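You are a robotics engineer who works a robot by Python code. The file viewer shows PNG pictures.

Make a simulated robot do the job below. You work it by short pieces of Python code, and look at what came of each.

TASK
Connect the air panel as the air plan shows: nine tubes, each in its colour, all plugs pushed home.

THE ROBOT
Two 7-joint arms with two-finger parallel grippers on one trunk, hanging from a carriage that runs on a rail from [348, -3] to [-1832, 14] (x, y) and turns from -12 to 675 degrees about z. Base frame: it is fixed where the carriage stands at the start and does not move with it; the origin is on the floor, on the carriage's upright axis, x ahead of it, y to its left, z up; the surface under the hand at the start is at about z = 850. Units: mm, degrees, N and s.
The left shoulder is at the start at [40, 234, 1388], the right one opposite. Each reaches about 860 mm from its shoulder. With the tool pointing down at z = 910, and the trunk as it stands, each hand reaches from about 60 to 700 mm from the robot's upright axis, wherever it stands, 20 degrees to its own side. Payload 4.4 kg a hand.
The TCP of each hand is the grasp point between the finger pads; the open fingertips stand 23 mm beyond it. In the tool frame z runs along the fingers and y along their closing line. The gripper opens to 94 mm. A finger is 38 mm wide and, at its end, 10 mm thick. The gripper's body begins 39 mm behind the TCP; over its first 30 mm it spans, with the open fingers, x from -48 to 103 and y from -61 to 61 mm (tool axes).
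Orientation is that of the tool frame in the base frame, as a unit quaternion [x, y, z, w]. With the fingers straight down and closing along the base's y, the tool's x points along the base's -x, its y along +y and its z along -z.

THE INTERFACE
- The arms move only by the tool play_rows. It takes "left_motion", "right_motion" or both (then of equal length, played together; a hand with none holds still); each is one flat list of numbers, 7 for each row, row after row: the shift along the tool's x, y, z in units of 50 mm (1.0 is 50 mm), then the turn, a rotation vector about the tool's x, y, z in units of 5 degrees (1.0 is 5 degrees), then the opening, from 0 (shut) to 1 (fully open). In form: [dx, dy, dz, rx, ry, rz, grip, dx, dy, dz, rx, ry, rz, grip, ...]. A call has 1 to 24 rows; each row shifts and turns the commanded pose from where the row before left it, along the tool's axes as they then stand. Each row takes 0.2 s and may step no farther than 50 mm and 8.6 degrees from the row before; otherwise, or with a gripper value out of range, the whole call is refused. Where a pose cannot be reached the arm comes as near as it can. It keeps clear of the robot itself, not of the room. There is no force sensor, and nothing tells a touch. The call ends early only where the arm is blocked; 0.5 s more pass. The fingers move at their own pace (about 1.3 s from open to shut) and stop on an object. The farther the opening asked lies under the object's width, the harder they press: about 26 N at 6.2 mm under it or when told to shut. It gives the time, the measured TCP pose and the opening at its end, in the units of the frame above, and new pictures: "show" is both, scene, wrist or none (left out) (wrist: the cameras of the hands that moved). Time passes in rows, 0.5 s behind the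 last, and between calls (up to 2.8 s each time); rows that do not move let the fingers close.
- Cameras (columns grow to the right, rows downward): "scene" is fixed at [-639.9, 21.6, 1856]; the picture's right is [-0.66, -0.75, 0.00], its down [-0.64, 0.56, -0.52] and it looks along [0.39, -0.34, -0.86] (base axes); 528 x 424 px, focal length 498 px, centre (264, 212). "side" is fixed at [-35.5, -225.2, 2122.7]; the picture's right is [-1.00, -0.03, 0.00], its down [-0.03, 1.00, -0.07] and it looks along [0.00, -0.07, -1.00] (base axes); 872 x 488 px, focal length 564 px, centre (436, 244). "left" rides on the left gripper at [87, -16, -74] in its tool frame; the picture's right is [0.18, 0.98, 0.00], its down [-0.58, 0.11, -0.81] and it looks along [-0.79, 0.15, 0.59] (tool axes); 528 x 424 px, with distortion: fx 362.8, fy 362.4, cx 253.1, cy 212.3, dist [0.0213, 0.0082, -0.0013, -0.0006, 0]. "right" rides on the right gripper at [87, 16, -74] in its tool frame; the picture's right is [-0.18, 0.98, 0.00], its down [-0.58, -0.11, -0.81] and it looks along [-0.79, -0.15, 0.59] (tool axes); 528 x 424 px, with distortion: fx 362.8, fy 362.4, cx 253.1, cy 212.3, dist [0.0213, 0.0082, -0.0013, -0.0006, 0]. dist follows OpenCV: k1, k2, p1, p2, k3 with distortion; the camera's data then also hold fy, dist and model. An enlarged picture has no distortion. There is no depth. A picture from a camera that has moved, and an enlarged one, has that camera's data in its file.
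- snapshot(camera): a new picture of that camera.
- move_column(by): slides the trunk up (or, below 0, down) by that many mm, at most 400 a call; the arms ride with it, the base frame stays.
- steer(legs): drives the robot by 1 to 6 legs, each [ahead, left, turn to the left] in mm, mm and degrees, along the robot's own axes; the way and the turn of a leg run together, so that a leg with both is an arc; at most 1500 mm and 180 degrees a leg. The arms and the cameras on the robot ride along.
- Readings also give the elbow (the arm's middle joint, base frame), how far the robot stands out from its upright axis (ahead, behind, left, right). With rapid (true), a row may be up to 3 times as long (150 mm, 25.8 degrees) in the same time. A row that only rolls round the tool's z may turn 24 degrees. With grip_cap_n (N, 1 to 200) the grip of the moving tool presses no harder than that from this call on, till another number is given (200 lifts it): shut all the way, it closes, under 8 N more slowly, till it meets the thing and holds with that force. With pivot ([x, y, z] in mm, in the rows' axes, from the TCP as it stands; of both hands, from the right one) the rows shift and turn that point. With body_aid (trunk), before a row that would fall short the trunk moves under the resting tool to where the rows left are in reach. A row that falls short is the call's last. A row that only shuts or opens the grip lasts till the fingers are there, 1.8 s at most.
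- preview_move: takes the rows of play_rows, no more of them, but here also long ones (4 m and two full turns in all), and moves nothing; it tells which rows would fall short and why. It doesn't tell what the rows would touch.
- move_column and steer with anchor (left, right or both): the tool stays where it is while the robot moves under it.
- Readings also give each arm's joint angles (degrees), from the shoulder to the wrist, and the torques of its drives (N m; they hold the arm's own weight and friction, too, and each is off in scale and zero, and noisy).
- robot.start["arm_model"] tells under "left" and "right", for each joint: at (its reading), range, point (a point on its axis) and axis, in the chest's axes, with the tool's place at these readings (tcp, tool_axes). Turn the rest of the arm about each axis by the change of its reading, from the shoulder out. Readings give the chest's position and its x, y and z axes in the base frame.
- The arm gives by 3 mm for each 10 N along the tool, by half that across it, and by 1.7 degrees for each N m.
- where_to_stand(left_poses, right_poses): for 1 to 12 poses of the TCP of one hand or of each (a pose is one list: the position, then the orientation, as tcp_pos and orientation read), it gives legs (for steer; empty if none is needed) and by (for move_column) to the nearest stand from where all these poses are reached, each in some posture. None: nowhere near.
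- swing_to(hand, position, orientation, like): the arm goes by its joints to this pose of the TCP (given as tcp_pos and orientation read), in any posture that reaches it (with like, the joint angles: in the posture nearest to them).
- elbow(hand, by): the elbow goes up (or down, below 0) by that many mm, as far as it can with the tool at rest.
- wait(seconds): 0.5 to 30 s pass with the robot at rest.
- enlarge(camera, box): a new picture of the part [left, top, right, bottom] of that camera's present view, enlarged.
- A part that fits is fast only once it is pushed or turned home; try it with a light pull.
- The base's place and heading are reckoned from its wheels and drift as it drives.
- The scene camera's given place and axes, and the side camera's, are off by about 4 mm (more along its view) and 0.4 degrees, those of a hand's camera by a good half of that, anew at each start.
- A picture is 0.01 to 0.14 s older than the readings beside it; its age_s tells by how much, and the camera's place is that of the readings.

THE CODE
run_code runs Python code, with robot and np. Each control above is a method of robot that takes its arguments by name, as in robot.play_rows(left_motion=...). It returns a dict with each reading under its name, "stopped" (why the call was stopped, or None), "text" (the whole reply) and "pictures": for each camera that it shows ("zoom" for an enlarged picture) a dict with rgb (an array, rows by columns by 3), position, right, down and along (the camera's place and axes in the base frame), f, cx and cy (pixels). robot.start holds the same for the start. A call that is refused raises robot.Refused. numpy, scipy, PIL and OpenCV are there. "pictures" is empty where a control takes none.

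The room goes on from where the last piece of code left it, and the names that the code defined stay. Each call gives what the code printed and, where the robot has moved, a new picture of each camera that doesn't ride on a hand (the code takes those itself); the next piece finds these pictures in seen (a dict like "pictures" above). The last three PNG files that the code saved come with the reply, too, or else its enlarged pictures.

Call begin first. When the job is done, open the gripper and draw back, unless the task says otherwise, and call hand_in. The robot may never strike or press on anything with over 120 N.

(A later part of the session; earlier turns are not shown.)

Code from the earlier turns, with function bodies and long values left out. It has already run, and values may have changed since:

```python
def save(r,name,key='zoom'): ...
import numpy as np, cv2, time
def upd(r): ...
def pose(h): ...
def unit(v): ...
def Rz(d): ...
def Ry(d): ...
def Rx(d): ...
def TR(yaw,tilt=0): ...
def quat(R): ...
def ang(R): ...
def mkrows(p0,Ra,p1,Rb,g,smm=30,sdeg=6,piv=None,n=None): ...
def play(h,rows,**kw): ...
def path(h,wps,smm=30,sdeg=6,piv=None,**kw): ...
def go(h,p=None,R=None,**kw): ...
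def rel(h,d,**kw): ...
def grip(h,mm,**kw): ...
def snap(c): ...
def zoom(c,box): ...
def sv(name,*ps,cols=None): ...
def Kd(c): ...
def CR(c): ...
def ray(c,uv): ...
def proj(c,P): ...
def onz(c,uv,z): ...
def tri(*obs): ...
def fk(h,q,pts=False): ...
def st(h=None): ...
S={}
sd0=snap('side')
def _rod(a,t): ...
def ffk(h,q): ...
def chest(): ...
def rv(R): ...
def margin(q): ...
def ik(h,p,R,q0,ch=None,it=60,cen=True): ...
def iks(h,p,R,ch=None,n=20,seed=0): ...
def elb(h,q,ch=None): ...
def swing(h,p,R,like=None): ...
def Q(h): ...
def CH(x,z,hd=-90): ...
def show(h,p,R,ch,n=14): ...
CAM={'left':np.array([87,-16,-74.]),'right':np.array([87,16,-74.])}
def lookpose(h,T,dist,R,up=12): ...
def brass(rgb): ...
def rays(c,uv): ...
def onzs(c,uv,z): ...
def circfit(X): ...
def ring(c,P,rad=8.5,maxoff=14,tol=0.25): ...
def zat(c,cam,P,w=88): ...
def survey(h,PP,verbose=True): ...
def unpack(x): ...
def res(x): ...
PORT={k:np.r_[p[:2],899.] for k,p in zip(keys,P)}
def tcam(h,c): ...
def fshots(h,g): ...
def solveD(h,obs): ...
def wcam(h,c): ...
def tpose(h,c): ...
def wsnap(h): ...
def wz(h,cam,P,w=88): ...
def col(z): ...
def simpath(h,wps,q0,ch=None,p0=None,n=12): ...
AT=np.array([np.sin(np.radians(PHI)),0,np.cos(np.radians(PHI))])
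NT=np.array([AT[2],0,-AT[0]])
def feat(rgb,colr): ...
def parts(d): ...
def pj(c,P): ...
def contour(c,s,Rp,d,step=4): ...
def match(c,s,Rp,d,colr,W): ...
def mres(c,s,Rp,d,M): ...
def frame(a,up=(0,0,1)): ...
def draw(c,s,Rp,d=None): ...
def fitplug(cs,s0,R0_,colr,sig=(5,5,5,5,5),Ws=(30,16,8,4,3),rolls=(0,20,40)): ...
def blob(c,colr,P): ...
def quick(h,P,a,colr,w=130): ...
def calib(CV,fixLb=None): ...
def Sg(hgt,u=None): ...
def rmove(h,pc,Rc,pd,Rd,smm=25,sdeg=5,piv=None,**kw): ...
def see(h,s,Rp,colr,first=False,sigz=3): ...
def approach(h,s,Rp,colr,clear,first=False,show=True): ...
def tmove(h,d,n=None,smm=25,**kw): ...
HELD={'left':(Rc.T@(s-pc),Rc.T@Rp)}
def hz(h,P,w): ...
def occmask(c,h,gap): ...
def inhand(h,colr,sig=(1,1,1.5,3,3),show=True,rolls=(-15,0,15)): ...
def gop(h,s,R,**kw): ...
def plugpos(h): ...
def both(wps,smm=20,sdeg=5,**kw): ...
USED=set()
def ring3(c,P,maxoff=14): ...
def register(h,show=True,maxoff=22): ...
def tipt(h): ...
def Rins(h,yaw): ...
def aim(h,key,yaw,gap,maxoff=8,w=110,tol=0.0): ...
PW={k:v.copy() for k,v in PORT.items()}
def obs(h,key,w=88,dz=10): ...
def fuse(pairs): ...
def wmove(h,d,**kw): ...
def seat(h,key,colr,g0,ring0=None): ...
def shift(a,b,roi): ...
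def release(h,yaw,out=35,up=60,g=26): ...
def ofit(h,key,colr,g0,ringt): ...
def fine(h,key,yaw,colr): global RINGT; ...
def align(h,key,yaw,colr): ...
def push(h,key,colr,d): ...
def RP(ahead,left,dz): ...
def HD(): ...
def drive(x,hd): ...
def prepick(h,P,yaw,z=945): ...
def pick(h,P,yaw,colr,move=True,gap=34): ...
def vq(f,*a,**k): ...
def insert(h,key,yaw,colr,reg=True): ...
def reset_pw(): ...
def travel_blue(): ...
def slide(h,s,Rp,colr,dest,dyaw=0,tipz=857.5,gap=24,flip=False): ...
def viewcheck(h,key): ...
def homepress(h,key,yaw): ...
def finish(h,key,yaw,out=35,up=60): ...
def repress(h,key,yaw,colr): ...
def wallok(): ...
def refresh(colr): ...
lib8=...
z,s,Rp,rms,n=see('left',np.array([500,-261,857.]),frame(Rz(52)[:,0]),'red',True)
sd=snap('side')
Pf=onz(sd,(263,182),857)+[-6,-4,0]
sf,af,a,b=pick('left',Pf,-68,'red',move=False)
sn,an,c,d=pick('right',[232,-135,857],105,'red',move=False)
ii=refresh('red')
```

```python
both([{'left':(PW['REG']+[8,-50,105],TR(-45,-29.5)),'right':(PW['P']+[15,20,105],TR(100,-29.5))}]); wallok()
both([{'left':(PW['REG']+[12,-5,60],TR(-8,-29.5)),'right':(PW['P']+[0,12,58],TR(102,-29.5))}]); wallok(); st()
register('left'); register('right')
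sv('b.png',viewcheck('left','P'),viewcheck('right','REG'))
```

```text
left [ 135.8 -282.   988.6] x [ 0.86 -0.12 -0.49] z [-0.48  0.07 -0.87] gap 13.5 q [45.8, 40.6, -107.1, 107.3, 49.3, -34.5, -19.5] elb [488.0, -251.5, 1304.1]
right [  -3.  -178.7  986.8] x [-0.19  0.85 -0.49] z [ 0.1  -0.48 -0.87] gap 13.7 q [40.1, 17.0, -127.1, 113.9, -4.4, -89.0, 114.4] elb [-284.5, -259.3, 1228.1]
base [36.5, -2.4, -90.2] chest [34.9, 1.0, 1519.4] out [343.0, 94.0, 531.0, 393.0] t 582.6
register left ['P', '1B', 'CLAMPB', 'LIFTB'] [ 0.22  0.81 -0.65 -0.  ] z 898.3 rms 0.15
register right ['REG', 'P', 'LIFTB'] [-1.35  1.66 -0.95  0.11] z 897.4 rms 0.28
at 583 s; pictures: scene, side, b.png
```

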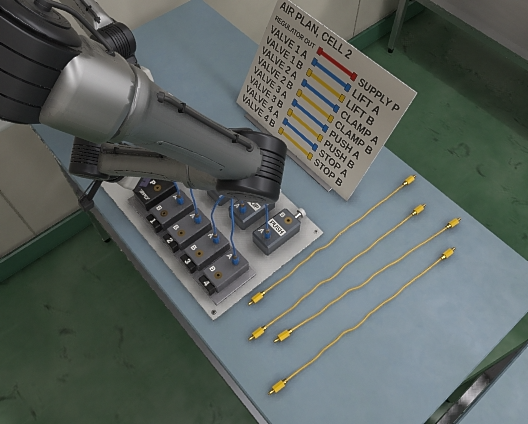

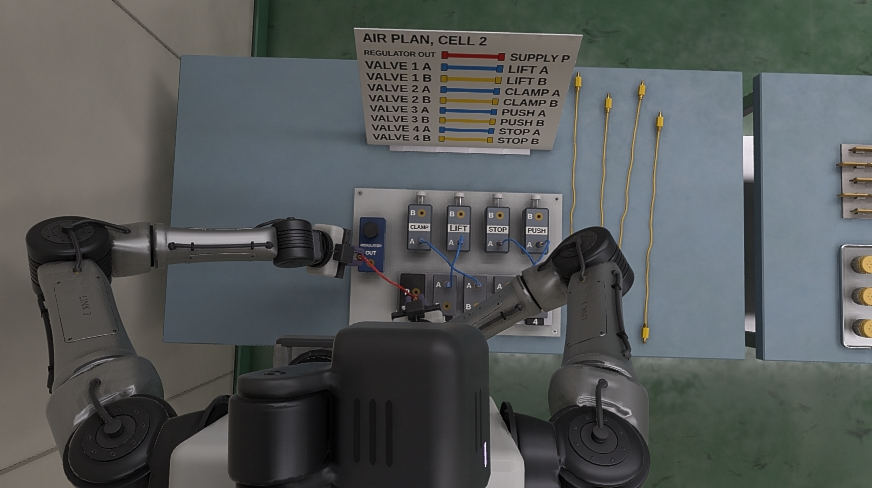

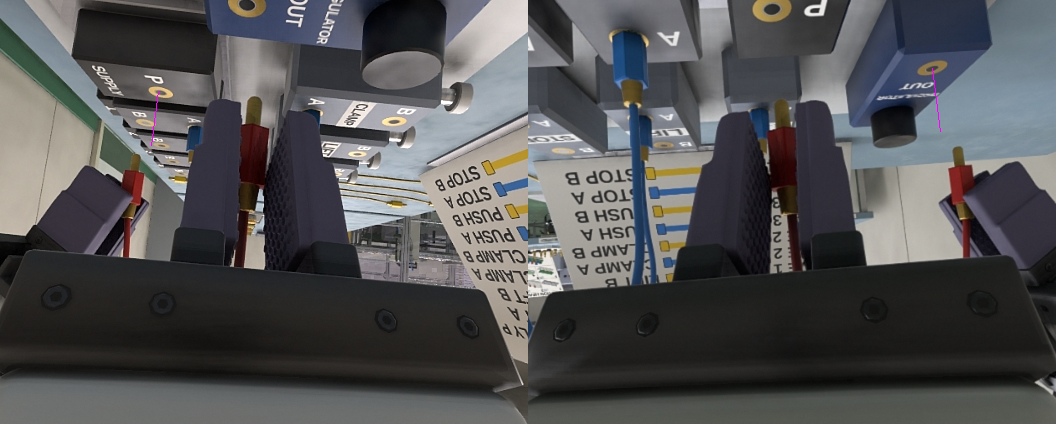

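```python
ok=insert('right','P',102,'red')
if ok:
    b=finish('right','P',102); grip('right',90); sv('b.png',b,viewcheck('right','REG'))
```

```text
register right ['REG', 'P', 'LIFTB'] [ 0.25 -1.74  0.5   0.04] z 897.9 rms 0.35
right P ring-tip: toward cam -1.8 side 0.4 down 24.1 | ring z 898.2 r 8.47 arc 1.00 tilt 0.4
  right P ring-tip: toward cam -0.5 side -0.3 down 9.9 | ring z 898.8 r 8.54 arc 1.00 tilt 0.5
  right P ring-tip: toward cam 0.5 side -0.3 down 2.0 | ring z 898.1 r 8.46 arc 0.89 tilt 0.4
  fused ring-tip: toward cam 0.0 side -0.2 down 2.2 obs axis [-0.    0.01 -1.  ] rms 0.58 n 115
  shoulder gap 9.4 axis [-0.02  0.01 -1.  ] rms 1.16 n 114 tcp [-0.8, -189.1, 937.4] tq [5.03, -1.24, 2.2, 6.69]
  shoulder gap -0.5 axis [ 0.01 -0.   -1.  ] rms 1.11 n 103 tcp [-1.7, -190.6, 927.3] tq [3.88, -2.48, 1.42, 1.7]
  shoulder gap -0.4 axis [ 0.01  0.02 -1.  ] rms 0.98 n 103 tcp [-1.8, -191.0, 927.5] tq [6.35, -3.38, 3.21, 9.22]
  depth by tcp: pushed 13.9 pulled 13.7
OK
  homepress: gap 14.0 tcp 930.2->928.2 plug went down 4.3 mm 0.81 0.99
at 598 s; pictures: scene, side, a.png, b.png
```

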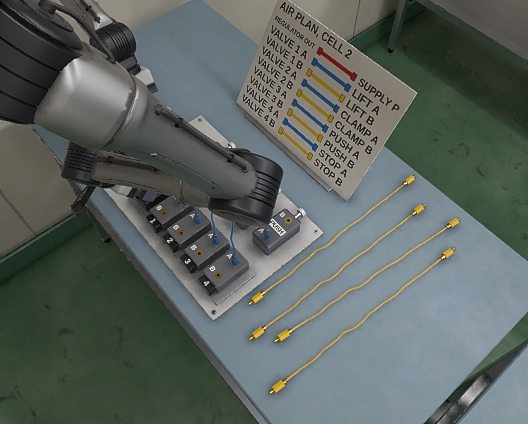

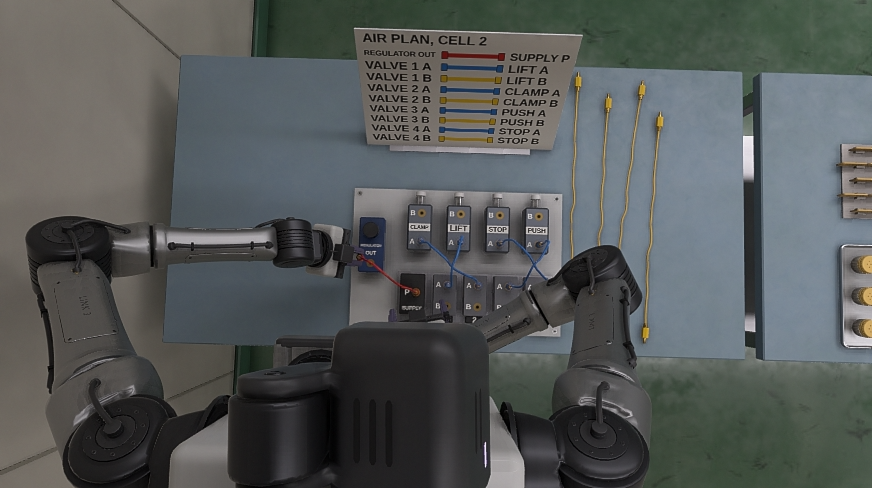

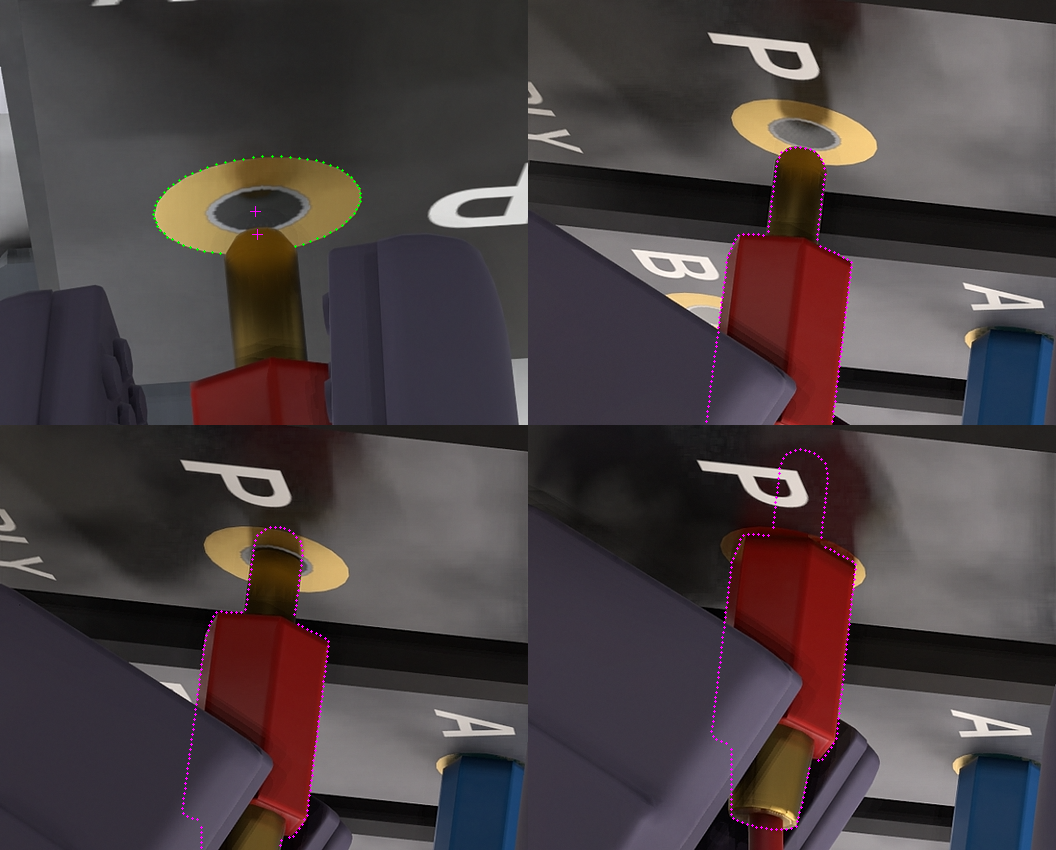

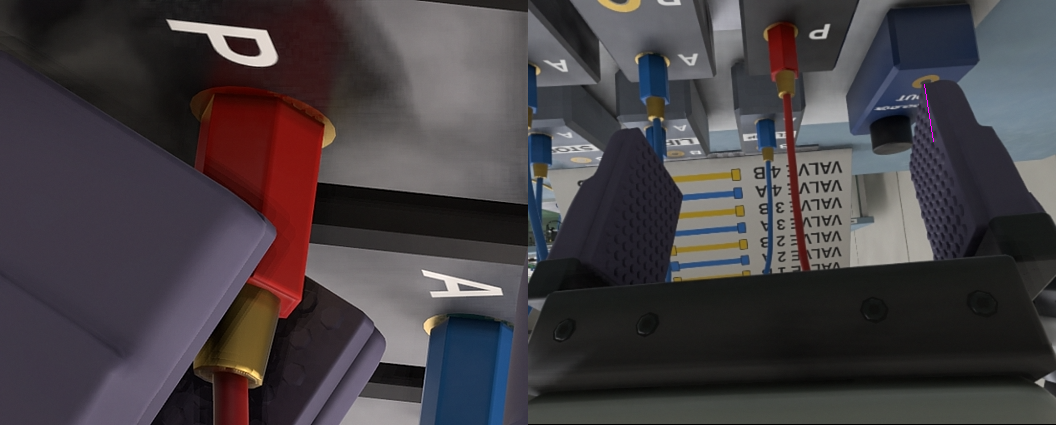

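```python
grip('right',20)
ok=insert('left','REG',-8,'red')
if ok:
    b=finish('left','REG',-8); wallok(); grip('left',20)
    i0=obs('right','P'); repress('right','P',102,'red'); i1=obs('right','P')
    sv('b.png',obs('left','REG'),i0,i1)
```

```text
register left ['REG', 'CLAMPB'] [ 0.47  1.    0.41 -0.04] z 898.3 rms 0.08
left REG ring-tip: toward cam 0.9 side 2.7 down 22.3 | ring z 898.4 r 8.45 arc 1.00 tilt 0.2
  left REG ring-tip: toward cam -0.1 side -0.7 down 10.3 | ring z 897.1 r 8.29 arc 1.00 tilt 0.1
  left REG ring-tip: toward cam 0.8 side -0.4 down 2.5 | ring z 897.6 r 8.34 arc 0.90 tilt 0.2
  fused ring-tip: toward cam 0.2 side -0.5 down 2.7 obs axis [-0.01  0.01 -1.  ] rms 0.57 n 117
  shoulder gap 9.1 axis [ 0.01 -0.02 -1.  ] rms 1.29 n 139 tcp [122.4, -274.0, 937.1] tq [9.07, 2.98, 4.16, 4.78]
  shoulder gap -1.2 axis [ 0.02  0.01 -1.  ] rms 1.28 n 129 tcp [122.6, -272.8, 927.0] tq [9.26, 3.99, 3.88, 2.31]
  shoulder gap -1.6 axis [-0.    0.01 -1.  ] rms 1.09 n 127 tcp [122.9, -272.6, 927.4] tq [11.04, 1.64, 5.86, 8.09]
  depth by tcp: pushed 13.5 pulled 13.1
OK
  homepress: gap 13.6 tcp 929.7->930.2 plug went down 6.0 mm 0.69 0.99
off target right [-1.55  2.07  0.04] 0.3
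  P u 25.5 y 1.5 h -6.9 rms 1.0 n 138 [0.3  0.11 0.41]
  P u 22.1 y -2.3 h 8.7 rms 2.2 n 152 [ 0.67 -0.56 -1.8 ]
  gap 13.6 tcp 930.7 929.8
at 625 s; pictures: scene, side, a.png, b.png
```

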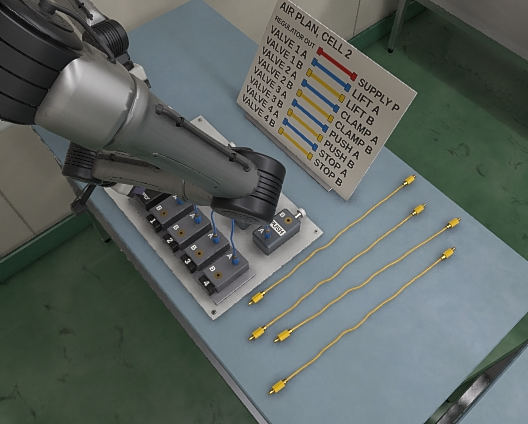

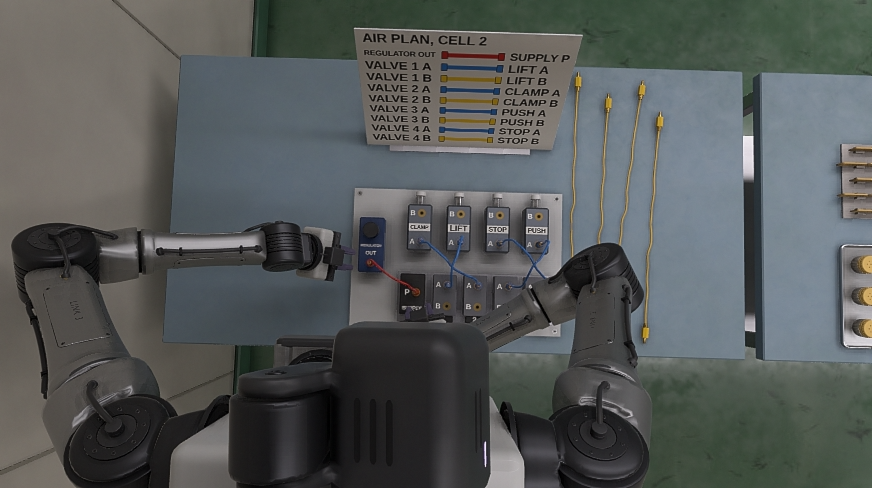

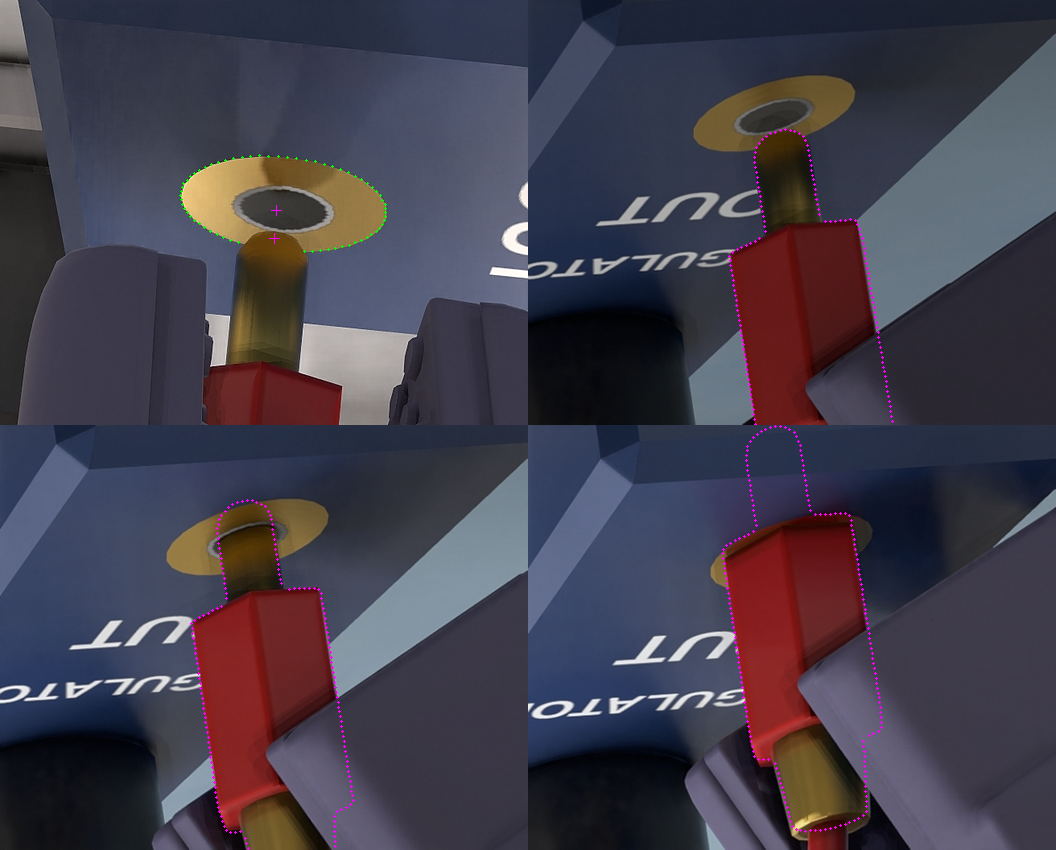

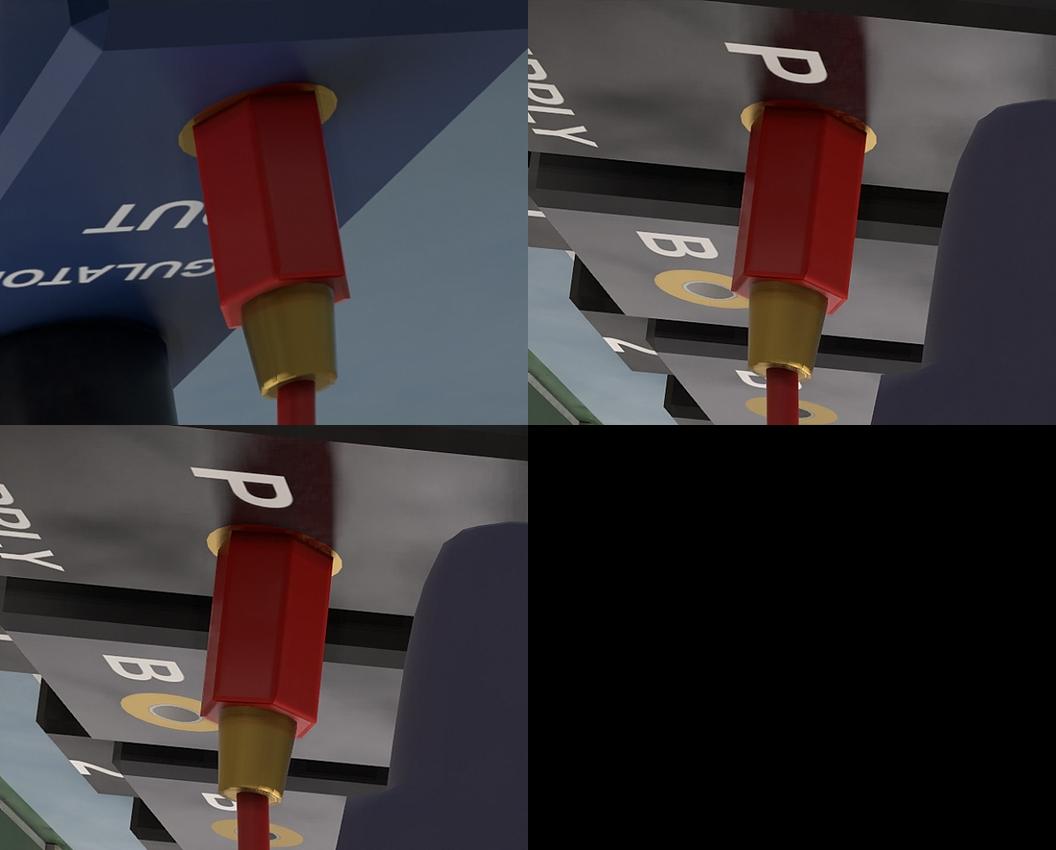

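```python
grip('right',34); grip('left',34); col(1620)
wmove('right',[0,0,50]); go('left',[120,-400,1150],TR(-60,0)); wallok()
go('left',RP(460,10,-450),TR(-90+HD(),30)); go('right',RP(200,-100,-440),TR(92+HD(),15))
YL={'y1f':(578,84),'y1n':(571,291),'y2f':(609,102),'y2n':(598,315),'y3f':(642,89),'y3n':(615,298),'y4f':(660,122),'y4n':(646,333)}
YP={k:onz(sd0,v,857)+[-6,-4,0] for k,v in YL.items()}
for k in YP: print(k,YP[k])
def score(items,ch):
    m=999;o=[]
    for h,p,R,q0 in items:
        q,e=ik(h,p,R,q0,ch,it=40); mm=min(margin(q),(q[3]-15)*0.8) if e<2 else -50; m=min(m,mm); o.append(q.round())
    return m,o
def best(items,xs,hds,zs):
    r=[(score(items,CH(x,z,hd)),x,hd,z) for x in xs for hd in hds for z in zs]; r.sort(key=lambda t:-t[0][0])
    for (m,o),x,hd,z in r[:3]: print('  x',x,'hd',hd,'z',z,'margin %.0f'%m,[q.astype(int).tolist() for q in o])
qf=[52,5,-123,59,-22,-49,-51];qn=[35,5,-100,70,98,-80,65];qv=[45,15,-127,120,0,-90,115];qc=[65,10,-112,80,100,-65,-105]
for t in ['y4','y3']:
    print(t); best([('left',*prepick('left',YP[t+'f'],-95,878),qf),('right',*prepick('right',YP[t+'n'],85,878),qn)],[-620,-560,-500,-440],[-105,-90,-75],[1360,1400,1440])
for v,c,yv,yc in [('2B','CLAMPB',110,-72),('1B','LIFTB',100,-85),('4B','STOPB',105,-78),('3B','PUSHB',92,-95)]:
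    print(v,c); Rv,Rc=TR(yv,-29.5),TR(yc,-29.5); xm=round(PORT[v][0])
    best([('right',PORT[v]-Rv@Sg(6),Rv,qv),('right',PORT[v]+[0,30,60]-Rv@Sg(6),Rv,qv),('left',PORT[c]-Rc@Sg(6),Rc,qc)],[xm-30,xm+30,xm+90],[-105,-90,-75],[1460,1500,1540])
```

```text
off target right [ 0.44 -4.05  0.19] 0.4
y1f [-355.02 -695.32  857.  ]
y1n [-343.75 -221.21  857.  ]
y2f [-426.39 -655.05  857.  ]
y2n [-404.48 -169.49  857.  ]
y3f [-501.91 -687.54  857.  ]
y3n [-442.2  -208.27  857.  ]
y4f [-543.11 -611.55  857.  ]
y4n [-511.5  -132.56  857.  ]
y4
  x -560 hd -90 z 1360 margin 33 [[47, 13, -92, 70, -18, -54, -81], [40, 10, -100, 88, 102, -78, 78]]
  x -560 hd -90 z 1400 margin 32 [[43, 9, -91, 60, -24, -49, -77], [36, 9, -100, 80, 100, -79, 73]]
  x -440 hd -105 z 1360 margin 30 [[46, 12, -91, 68, -15, -66, -76], [47, 15, -108, 92, 104, -85, 68]]
y3
  x -500 hd -90 z 1360 margin 24 [[50, 2, -90, 45, -16, -40, -81], [45, 7, -99, 76, 109, -83, 70]]
  x -440 hd -105 z 1360 margin 23 [[50, 14, -91, 57, -13, -53, -75], [49, 0, -106, 72, 110, -90, 62]]
  x -440 hd -105 z 1400 margin 21 [[47, 9, -90, 45, -18, -47, -71], [45, -2, -106, 63, 107, -91, 57]]
2B CLAMPB
  x -159 hd -105 z 1540 margin 37 [[10, 14, -96, 91, -19, -64, 68], [7, 17, -96, 105, -21, -74, 65], [40, 40, -93, 72, 92, -59, -122]]
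  x -159 hd -90 z 1540 margin 34 [[9, 17, -94, 94, -22, -70, 81], [5, 19, -93, 107, -24, -79, 76], [45, 22, -94, 57, 90, -68, -130]]
  x -99 hd -105 z 1540 margin 33 [[12, 22, -97, 97, -18, -61, 70], [10, 25, -97, 111, -20, -71, 66], [41, 33, -93, 70, 91, -59, -117]]
1B LIFTB
  x -93 hd -105 z 1540 margin 34 [[8, 11, -94, 90, -22, -68, 76], [4, 15, -94, 103, -24, -78, 72], [44, 19, -95, 59, 88, -66, -122]]
  x -93 hd -105 z 1500 margin 31 [[9, 13, -94, 98, -21, -75, 74], [4, 15, -93, 111, -24, -84, 68], [48, 23, -96, 70, 88, -68, -116]]
  x -33 hd -105 z 1540 margin 28 [[10, 20, -95, 96, -21, -66, 78], [7, 23, -95, 109, -23, -76, 74], [45, 10, -94, 50, 88, -68, -123]]
4B STOPB
  x -291 hd -105 z 1540 margin 36 [[9, 13, -95, 91, -21, -66, 72], [6, 16, -95, 104, -23, -76, 68], [42, 34, -94, 70, 90, -61, -123]]
  x -231 hd -105 z 1540 margin 34 [[11, 21, -96, 96, -20, -64, 74], [9, 24, -96, 110, -21, -73, 70], [43, 27, -94, 66, 89, -62, -119]]
  x -291 hd -105 z 1500 margin 33 [[10, 14, -95, 99, -19, -73, 70], [6, 16, -94, 111, -22, -82, 65], [45, 39, -95, 79, 89, -63, -117]]
3B PUSHB
  x -225 hd -105 z 1540 margin 29 [[6, 10, -93, 88, -24, -72, 83], [2, 13, -91, 102, -27, -81, 77], [45, 10, -95, 51, 87, -71, -130]]
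  x -225 hd -105 z 1500 margin 28 [[6, 11, -93, 96, -23, -79, 79], [0, 13, -90, 109, -28, -87, 72], [49, 15, -97, 62, 88, -72, -123]]
  x -165 hd -105 z 1500 margin 28 [[9, 20, -94, 103, -21, -77, 81], [4, 22, -91, 116, -25, -85, 75], [49, 5, -96, 51, 88, -74, -125]]
at 636 s; pictures: scene, side
```

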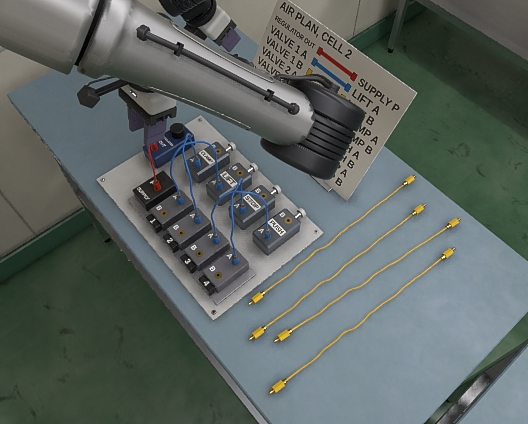

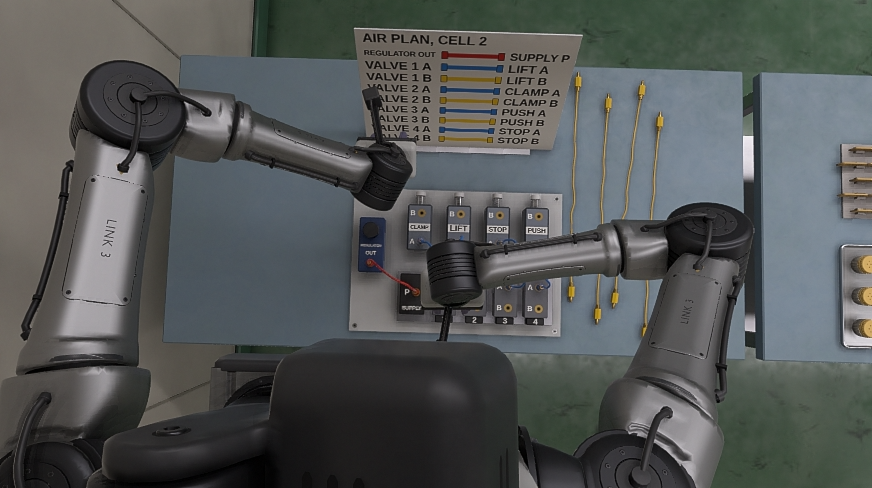

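```python
drive(-550,-90); col(1480)
wmove('left',[0,0,30]); wmove('right',[-30,0,30]); col(1400); st()
sf,af,a,b=pick('left',YP['y4f'],-90,'yellow')
sv('a.png',a,b)
```

```text
base [-541.6, 4.8, -90.3] [-542.5, 3.9, 1620.5] [522.0, 94.0, 341.0, 488.0] elbows [-274.4, -396.8, 1513.2] [-960.3, -271.7, 1394.8]
left [-533.7 -458.2  980.9] x [-0.   -0.86  0.51] z [ 0.   -0.51 -0.86] gap 33.9 q [79.4, 10.4, -125.9, 101.9, 36.3, -67.0, -62.9] elb [-269.1, -399.1, 1308.5]
right [-674.5 -198.8  989.5] x [-0.03  0.97  0.26] z [-0.01  0.25 -0.97] gap 33.7 q [50.4, 39.6, -102.5, 132.6, 56.8, -83.9, 95.4] elb [-994.9, -269.0, 1199.4]
base [-542.0, 4.8, -90.3] chest [-543.5, 4.5, 1396.9] out [522.0, 94.0, 346.0, 522.0] t 645.0
left plug [-543.8  -619.09  856.47] yaw -94.1 | u 17.4 y -0.8 h -60.7 a_t [0.48 0.07 0.87] rms 0.28 n 142
   u 21.5 y 0.4 h 4.5 side 0.3
   u 19.6 y 1.0 h 5.5 side 0.3
   u 20.4 y -0.3 h 5.4 side 0.3
left held u 20.6 y 0.2 h 5.4 phi 29.1 side 0.1 tip [ 2.58  0.18 49.81] roll 1 rms 0.56 n 116
   gap 13.8 tcp [-540.3, -588.0, 878.9] elbow [-320.2, -347.1, 1184.4]
at 652 s; pictures: scene, side, a.png
```

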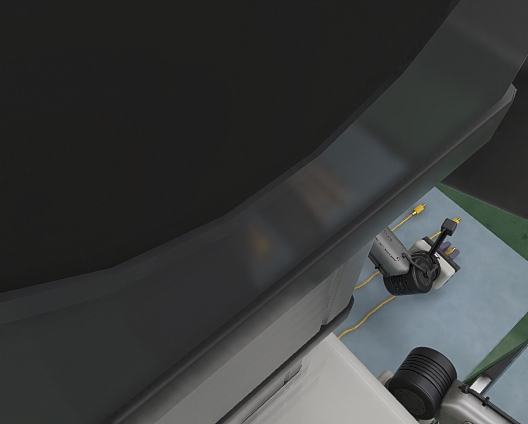

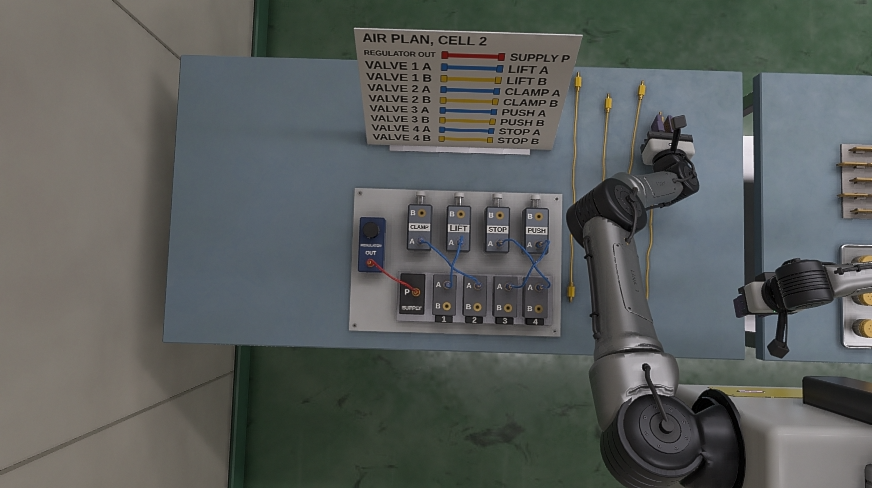

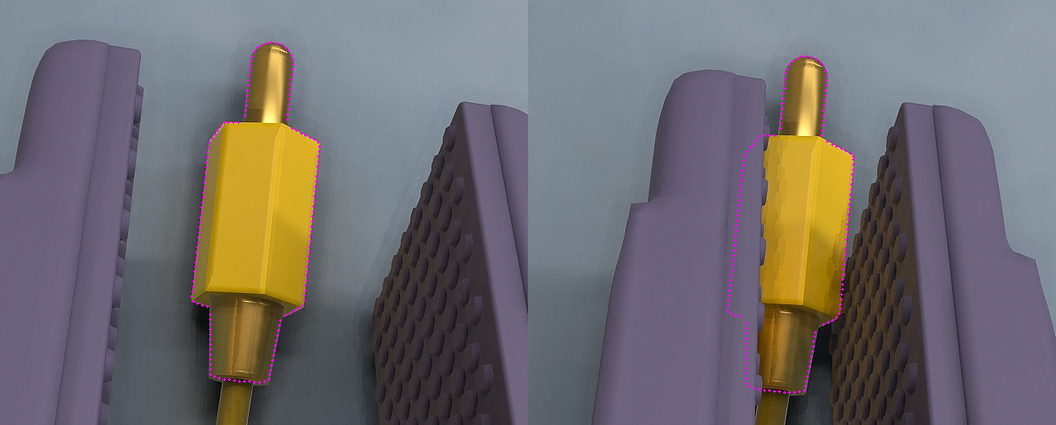

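```python
def yellow_second(Pn,yn,sf,af):
    yf=np.degrees(np.arctan2(af[1],af[0]))
    wmove('left',[0,0,8]); gop('left',sf-af*17+[0,0,30],TR(yf,30),smm=15,sdeg=4)
    return pick('right',Pn,yn,'yellow')
def yellow_arch(sf,af,sn,an):
    yf=np.degrees(np.arctan2(af[1],af[0]));yn=np.degrees(np.arctan2(an[1],an[0]));x=S['chest position'][0]
    wmove('right',[0,0,12])
    both([{'left':(sf-af*35+[0,0,45],TR(yf,28)),'right':(sn-an*18+[0,0,32],TR(yn,42))}])
    col(1500);zz=plugpos('left')[2]
    mf,mn=plugpos('left'),plugpos('right')
    both([{'left':([(mf[0]+x)/2,(mf[1]-430)/2,zz],TR((yf-88)/2,0)),'right':([(mn[0]+x-30)/2,(mn[1]-195)/2,zz],TR((yn+100)/2,5))},
          {'left':([x,-425,1000],TR(-88,-29.5)),'right':([x-30,-190,1000],TR(100,-29.5))}])
    ii=refresh('yellow');col(1610);return ii
sn,an,c,d=yellow_second(YP['y4n'],90,sf,af)
ii=yellow_arch(sf,af,sn,an); sv('a.png',c,d,*ii); st()
```

```text
off target right [ 1.1   3.79 -2.3 ] 0.6
right plug [-502.81 -118.41  857.34] yaw 86.0 | u 21.0 y 5.9 h -59.8 a_t [0.47 0.07 0.88] rms 0.34 n 143
   u 19.6 y -0.5 h 5.3 side -0.0
   u 19.5 y 0.0 h 5.6 side 0.0
   u 19.6 y 0.0 h 5.5 side 0.0
right held u 20.1 y -0.2 h 5.6 phi 28.8 side 0.0 tip [ 2.4  -0.17 49.25] roll -2 rms 0.63 n 119
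   gap 13.5 tcp [-507.2, -148.3, 877.3] elbow [-812.4, -239.1, 1084.6]
off target left [-0.46 -0.63  4.97] 0.4641103549281602
left held u 20.2 y -0.0 h 6.4 phi 30.1 side -0.0 tip [ 3.42 -0.02 48.8 ] roll -2 rms 0.48 n 119
right held u 19.5 y -0.0 h 6.6 phi 29.9 side -0.1 tip [ 3.21 -0.04 48.13] roll 8 rms 0.49 n 120
left [-544.5 -446.2 1144. ] x [ 0.02 -0.87 -0.5 ] z [-0.01  0.5  -0.87] gap 13.8 q [65.9, 6.4, -107.7, 62.9, 103.6, -76.6, -124.2] elb [-298.5, -373.3, 1445.1]
right [-578.2 -168.4 1142.7] x [-0.15  0.86 -0.49] z [ 0.09 -0.48 -0.87] gap 13.5 q [47.1, 13.5, -129.7, 125.7, 2.1, -99.7, 120.5] elb [-845.6, -290.6, 1340.6]
base [-542.0, 4.8, -90.3] chest [-544.1, 3.7, 1605.8] out [597.0, 94.0, 327.0, 377.0] t 671.3
at 672 s; pictures: scene, side, a.png
```

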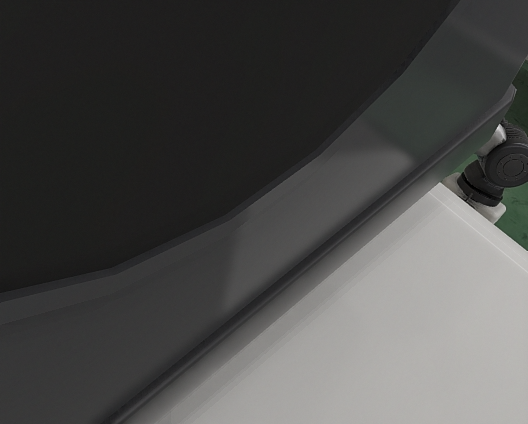

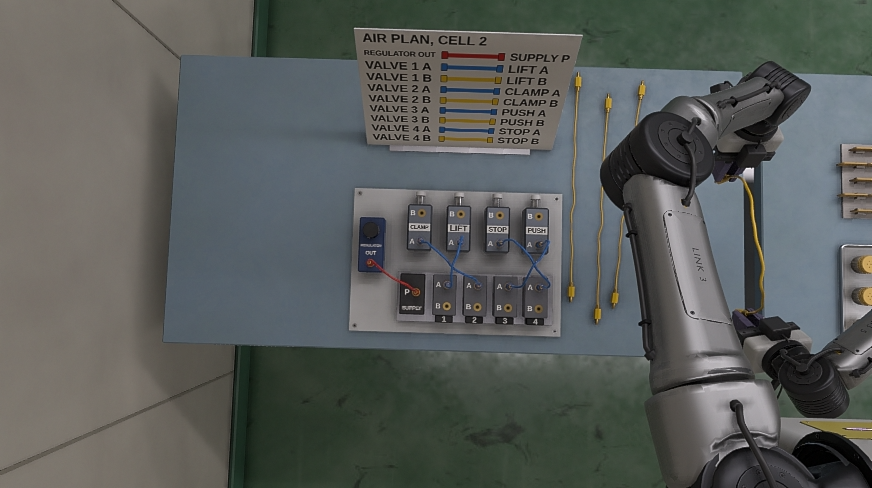

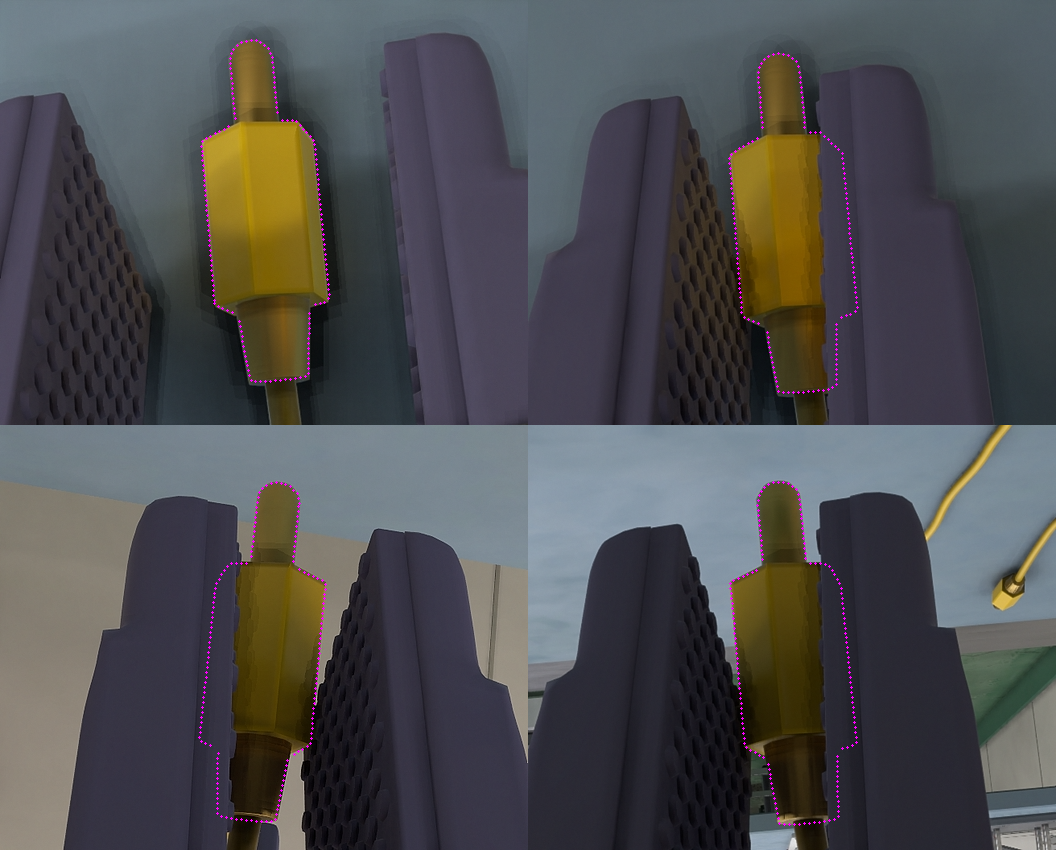

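```python
drive(-135,-98); reset_pw()
both([{'left':(PW['CLAMPB']+[0,-15,210],TR(-72,-29.5)),'right':(PW['2B']+[0,5,210],TR(110,-29.5))}]); st()
col(1530)
both([{'left':(PW['CLAMPB']+[0,-10,85],TR(-72,-29.5)),'right':(PW['2B']+[0,5,85],TR(110,-29.5))}])
register('left'); register('right')
sv('b.png',viewcheck('left','2B'),viewcheck('right','CLAMPB'))
```

```text
base [-115.3, -0.7, -97.6] [-117.6, 0.9, 1606.5] [597.0, 94.0, 327.0, 378.0] elbows [79.0, -406.4, 1444.7] [-454.7, -254.3, 1340.1]
left [   0.5 -420.7 1138.9] x [ 0.27 -0.83 -0.49] z [-0.16  0.47 -0.87] gap 13.8 q [64.7, 36.6, -107.9, 89.1, 100.3, -63.6, -108.7] elb [268.3, -375.0, 1462.0]
right [-138.6 -156.7 1139.9] x [-0.3   0.82 -0.49] z [ 0.17 -0.46 -0.87] gap 13.5 q [45.3, 12.0, -128.7, 124.3, -0.9, -93.0, 104.3] elb [-441.6, -250.2, 1332.4]
base [-115.4, -0.7, -97.6] chest [-117.9, 0.9, 1606.6] out [540.0, 94.0, 513.0, 368.0] t 677.8
register left ['LIFTB', 'STOPB'] [-2.43  0.82 -1.71  0.12] z 897.3 rms 0.03
register: only ['PUSHB']
at 681 s; pictures: scene, side, b.png
```

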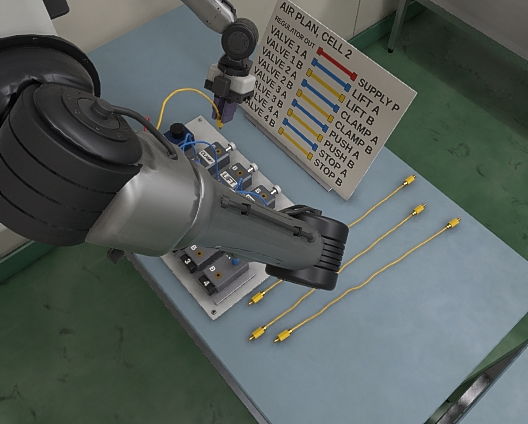

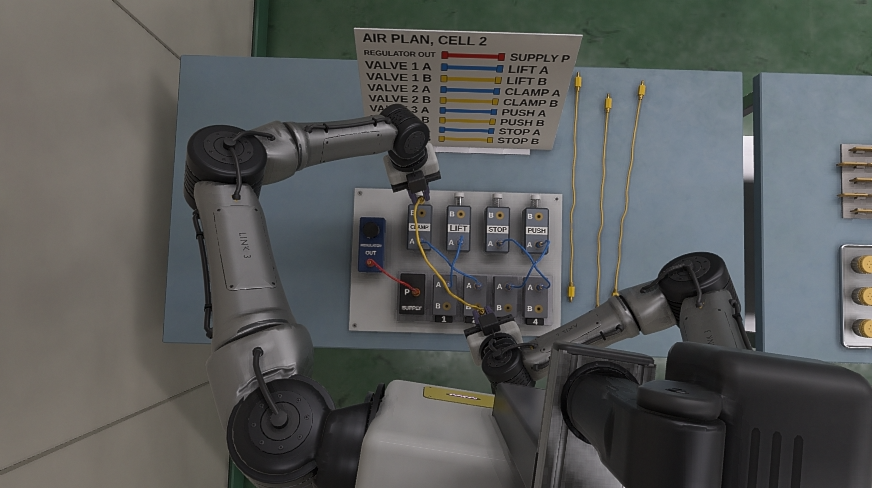

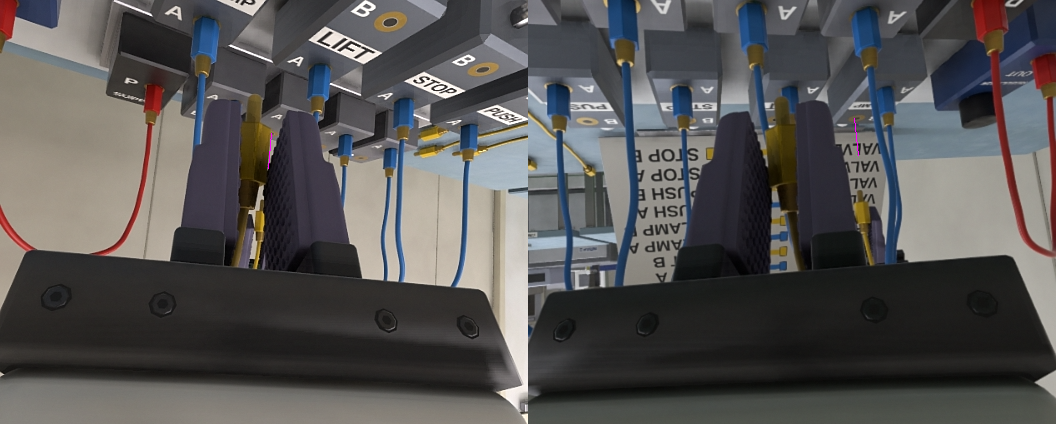

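```python
ok=insert('left','CLAMPB',-72,'yellow')
```

```text
off target left [ 2.04 -0.84  1.82] 0.2
register left ['CLAMPB', 'LIFTB', 'STOPB'] [ 1.7  -0.08  0.75  0.1 ] z 898.0 rms 0.09
left CLAMPB ring-tip: toward cam -0.9 side -0.3 down 23.4 | ring z 898.5 r 8.49 arc 0.99 tilt 0.1
  left CLAMPB ring-tip: toward cam -1.5 side -0.6 down 10.1 | ring z 898.7 r 8.51 arc 1.00 tilt 0.1
  left CLAMPB ring-tip: toward cam -0.3 side 0.4 down 1.8 | ring z 898.1 r 8.45 arc 0.90 tilt 0.1
  fused ring-tip: toward cam 0.1 side 0.5 down 1.6 obs axis [-0.01  0.02 -1.  ] rms 0.69 n 145
  shoulder gap 8.5 axis [-0.01  0.   -1.  ] rms 0.76 n 129 tcp [1.3, -401.3, 936.6] tq [14.89, 1.31, 5.45, 1.33]
  shoulder gap -0.3 axis [ 0.01  0.02 -1.  ] rms 1.04 n 100 tcp [0.7, -402.8, 927.5] tq [13.11, 0.77, 4.22, -0.37]
  shoulder gap -0.7 axis [-0.01  0.01 -1.  ] rms 0.90 n 99 tcp [0.7, -401.4, 929.0] tq [17.26, 1.01, 6.97, 3.97]
  depth by tcp: pushed 14.2 pulled 12.7
CHECK
at 689 s; pictures: scene, side, a.png
```

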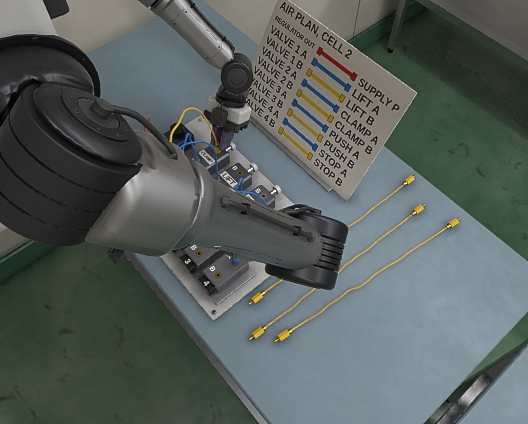

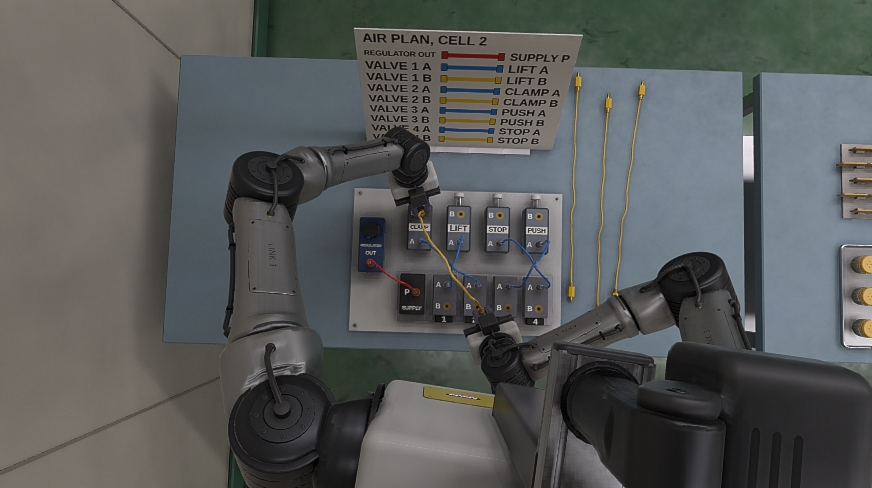

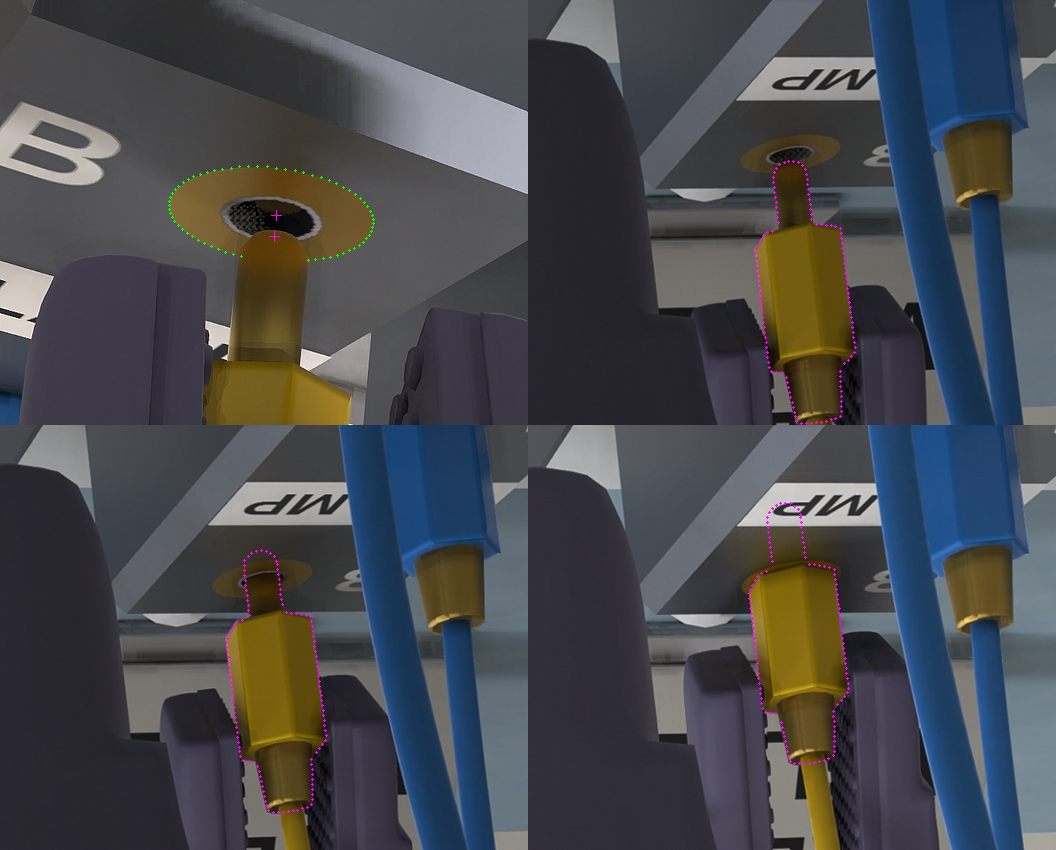

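```python
lib8=lib8.replace("abs(d1-d2)<1.5","abs(d1-d2)<2.3"); exec(lib8)
lib13=r'''
def sight(campos,key):
    T=PW[key][:2];c=np.array(campos[:2]);L=np.linalg.norm(T-c);d=(T-c)/L;m=99
    for k in USED:
        if k==key: continue
        r=PW[k][:2]-c;t=r@d
        if 20<t<L: m=min(m,(abs(r[0]*d[1]-r[1]*d[0])-(8 if t>0.55*L else 4))*L/t)
    return m
def watch(o,key,rng=40,dz=0,fingers=True):
    """shift hand o sideways so that its camera has a free line to port key"""
    p,R=pose(o);sd_=unit(R[:,1]*[1,1,0]);g=S[o+'_finger_gap'];r=[]
    for s in range(-rng,rng+1,2):
        q=p+sd_*s+[0,0,dz];c=q+R@CAM[o];m=sight(c,key);T=R.T@(PW[key]+[0,0,25]-q)
        mm=[]
        for x in(19,-19):
            k=(x-CAM[o][0])/(T[0]-CAM[o][0]);y=CAM[o][1]+k*(T[1]-CAM[o][1]);mm.append((y,k))
        ins=min((g/2-abs(y))/k for y,k in mm);outs=min((abs(y)-g/2-14)/k for y,k in mm) if mm[0][0]*mm[1][0]>0 else -99
        r.append((min(m,max(ins,outs),17)-abs(s)*0.05,s,m,max(ins,outs)))
    b=max(r);print('  watch',o,key,np.round(b,1))
    if b[1] or dz: go(o,p+sd_*b[1]+[0,0,dz],None,smm=15)
'''
open('lib13.py','w').write(lib13); exec(lib13)
b=finish('left','CLAMPB',-72,out=30,up=80); grip('left',90); watch('left','2B')
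sv('b.png',obs('left','CLAMPB'),viewcheck('left','2B'))
ok=insert('right','2B',110,'yellow')
```

```text
homepress: gap 13.4 tcp 928.9->928.8 plug went down 0.0 mm 0.96 1.0
  watch left 2B [16.  -4.  16.2 85.2]
off target left [-2.   -1.34  0.9 ] 0.0
register right ['1B', '2B', '3B'] [ 1.5   1.4  -0.04 -0.22] z 898.0 rms 0.03
right 2B ring-tip: toward cam -0.9 side -0.7 down 22.9 | ring z 897.9 r 8.43 arc 1.00 tilt 0.2
  right 2B ring-tip: toward cam 0.0 side -0.3 down 9.0 | ring z 897.5 r 8.38 arc 1.00 tilt 0.2
  right 2B ring-tip: toward cam 0.1 side -0.5 down 2.8 | ring z 898.0 r 8.44 arc 0.90 tilt 0.2
  fused ring-tip: toward cam 0.4 side -0.6 down 2.7 obs axis [ 0.01 -0.01 -1.  ] rms 0.44 n 131
  shoulder gap 9.1 axis [-0.01 -0.   -1.  ] rms 0.76 n 123 tcp [-136.1, -161.1, 938.4] tq [4.38, -5.66, 2.05, 6.87]
  shoulder gap -0.3 axis [-0.02 -0.01 -1.  ] rms 1.05 n 95 tcp [-134.7, -161.0, 927.1] tq [3.11, -3.51, 1.38, 3.18]
  shoulder gap -0.4 axis [-0.02 -0.01 -1.  ] rms 1.05 n 95 tcp [-134.6, -161.5, 927.3] tq [6.16, -5.51, 2.91, 9.67]
  depth by tcp: pushed 14.7 pulled 14.5
OK
at 708 s; pictures: scene, side, b.png, a.png
```

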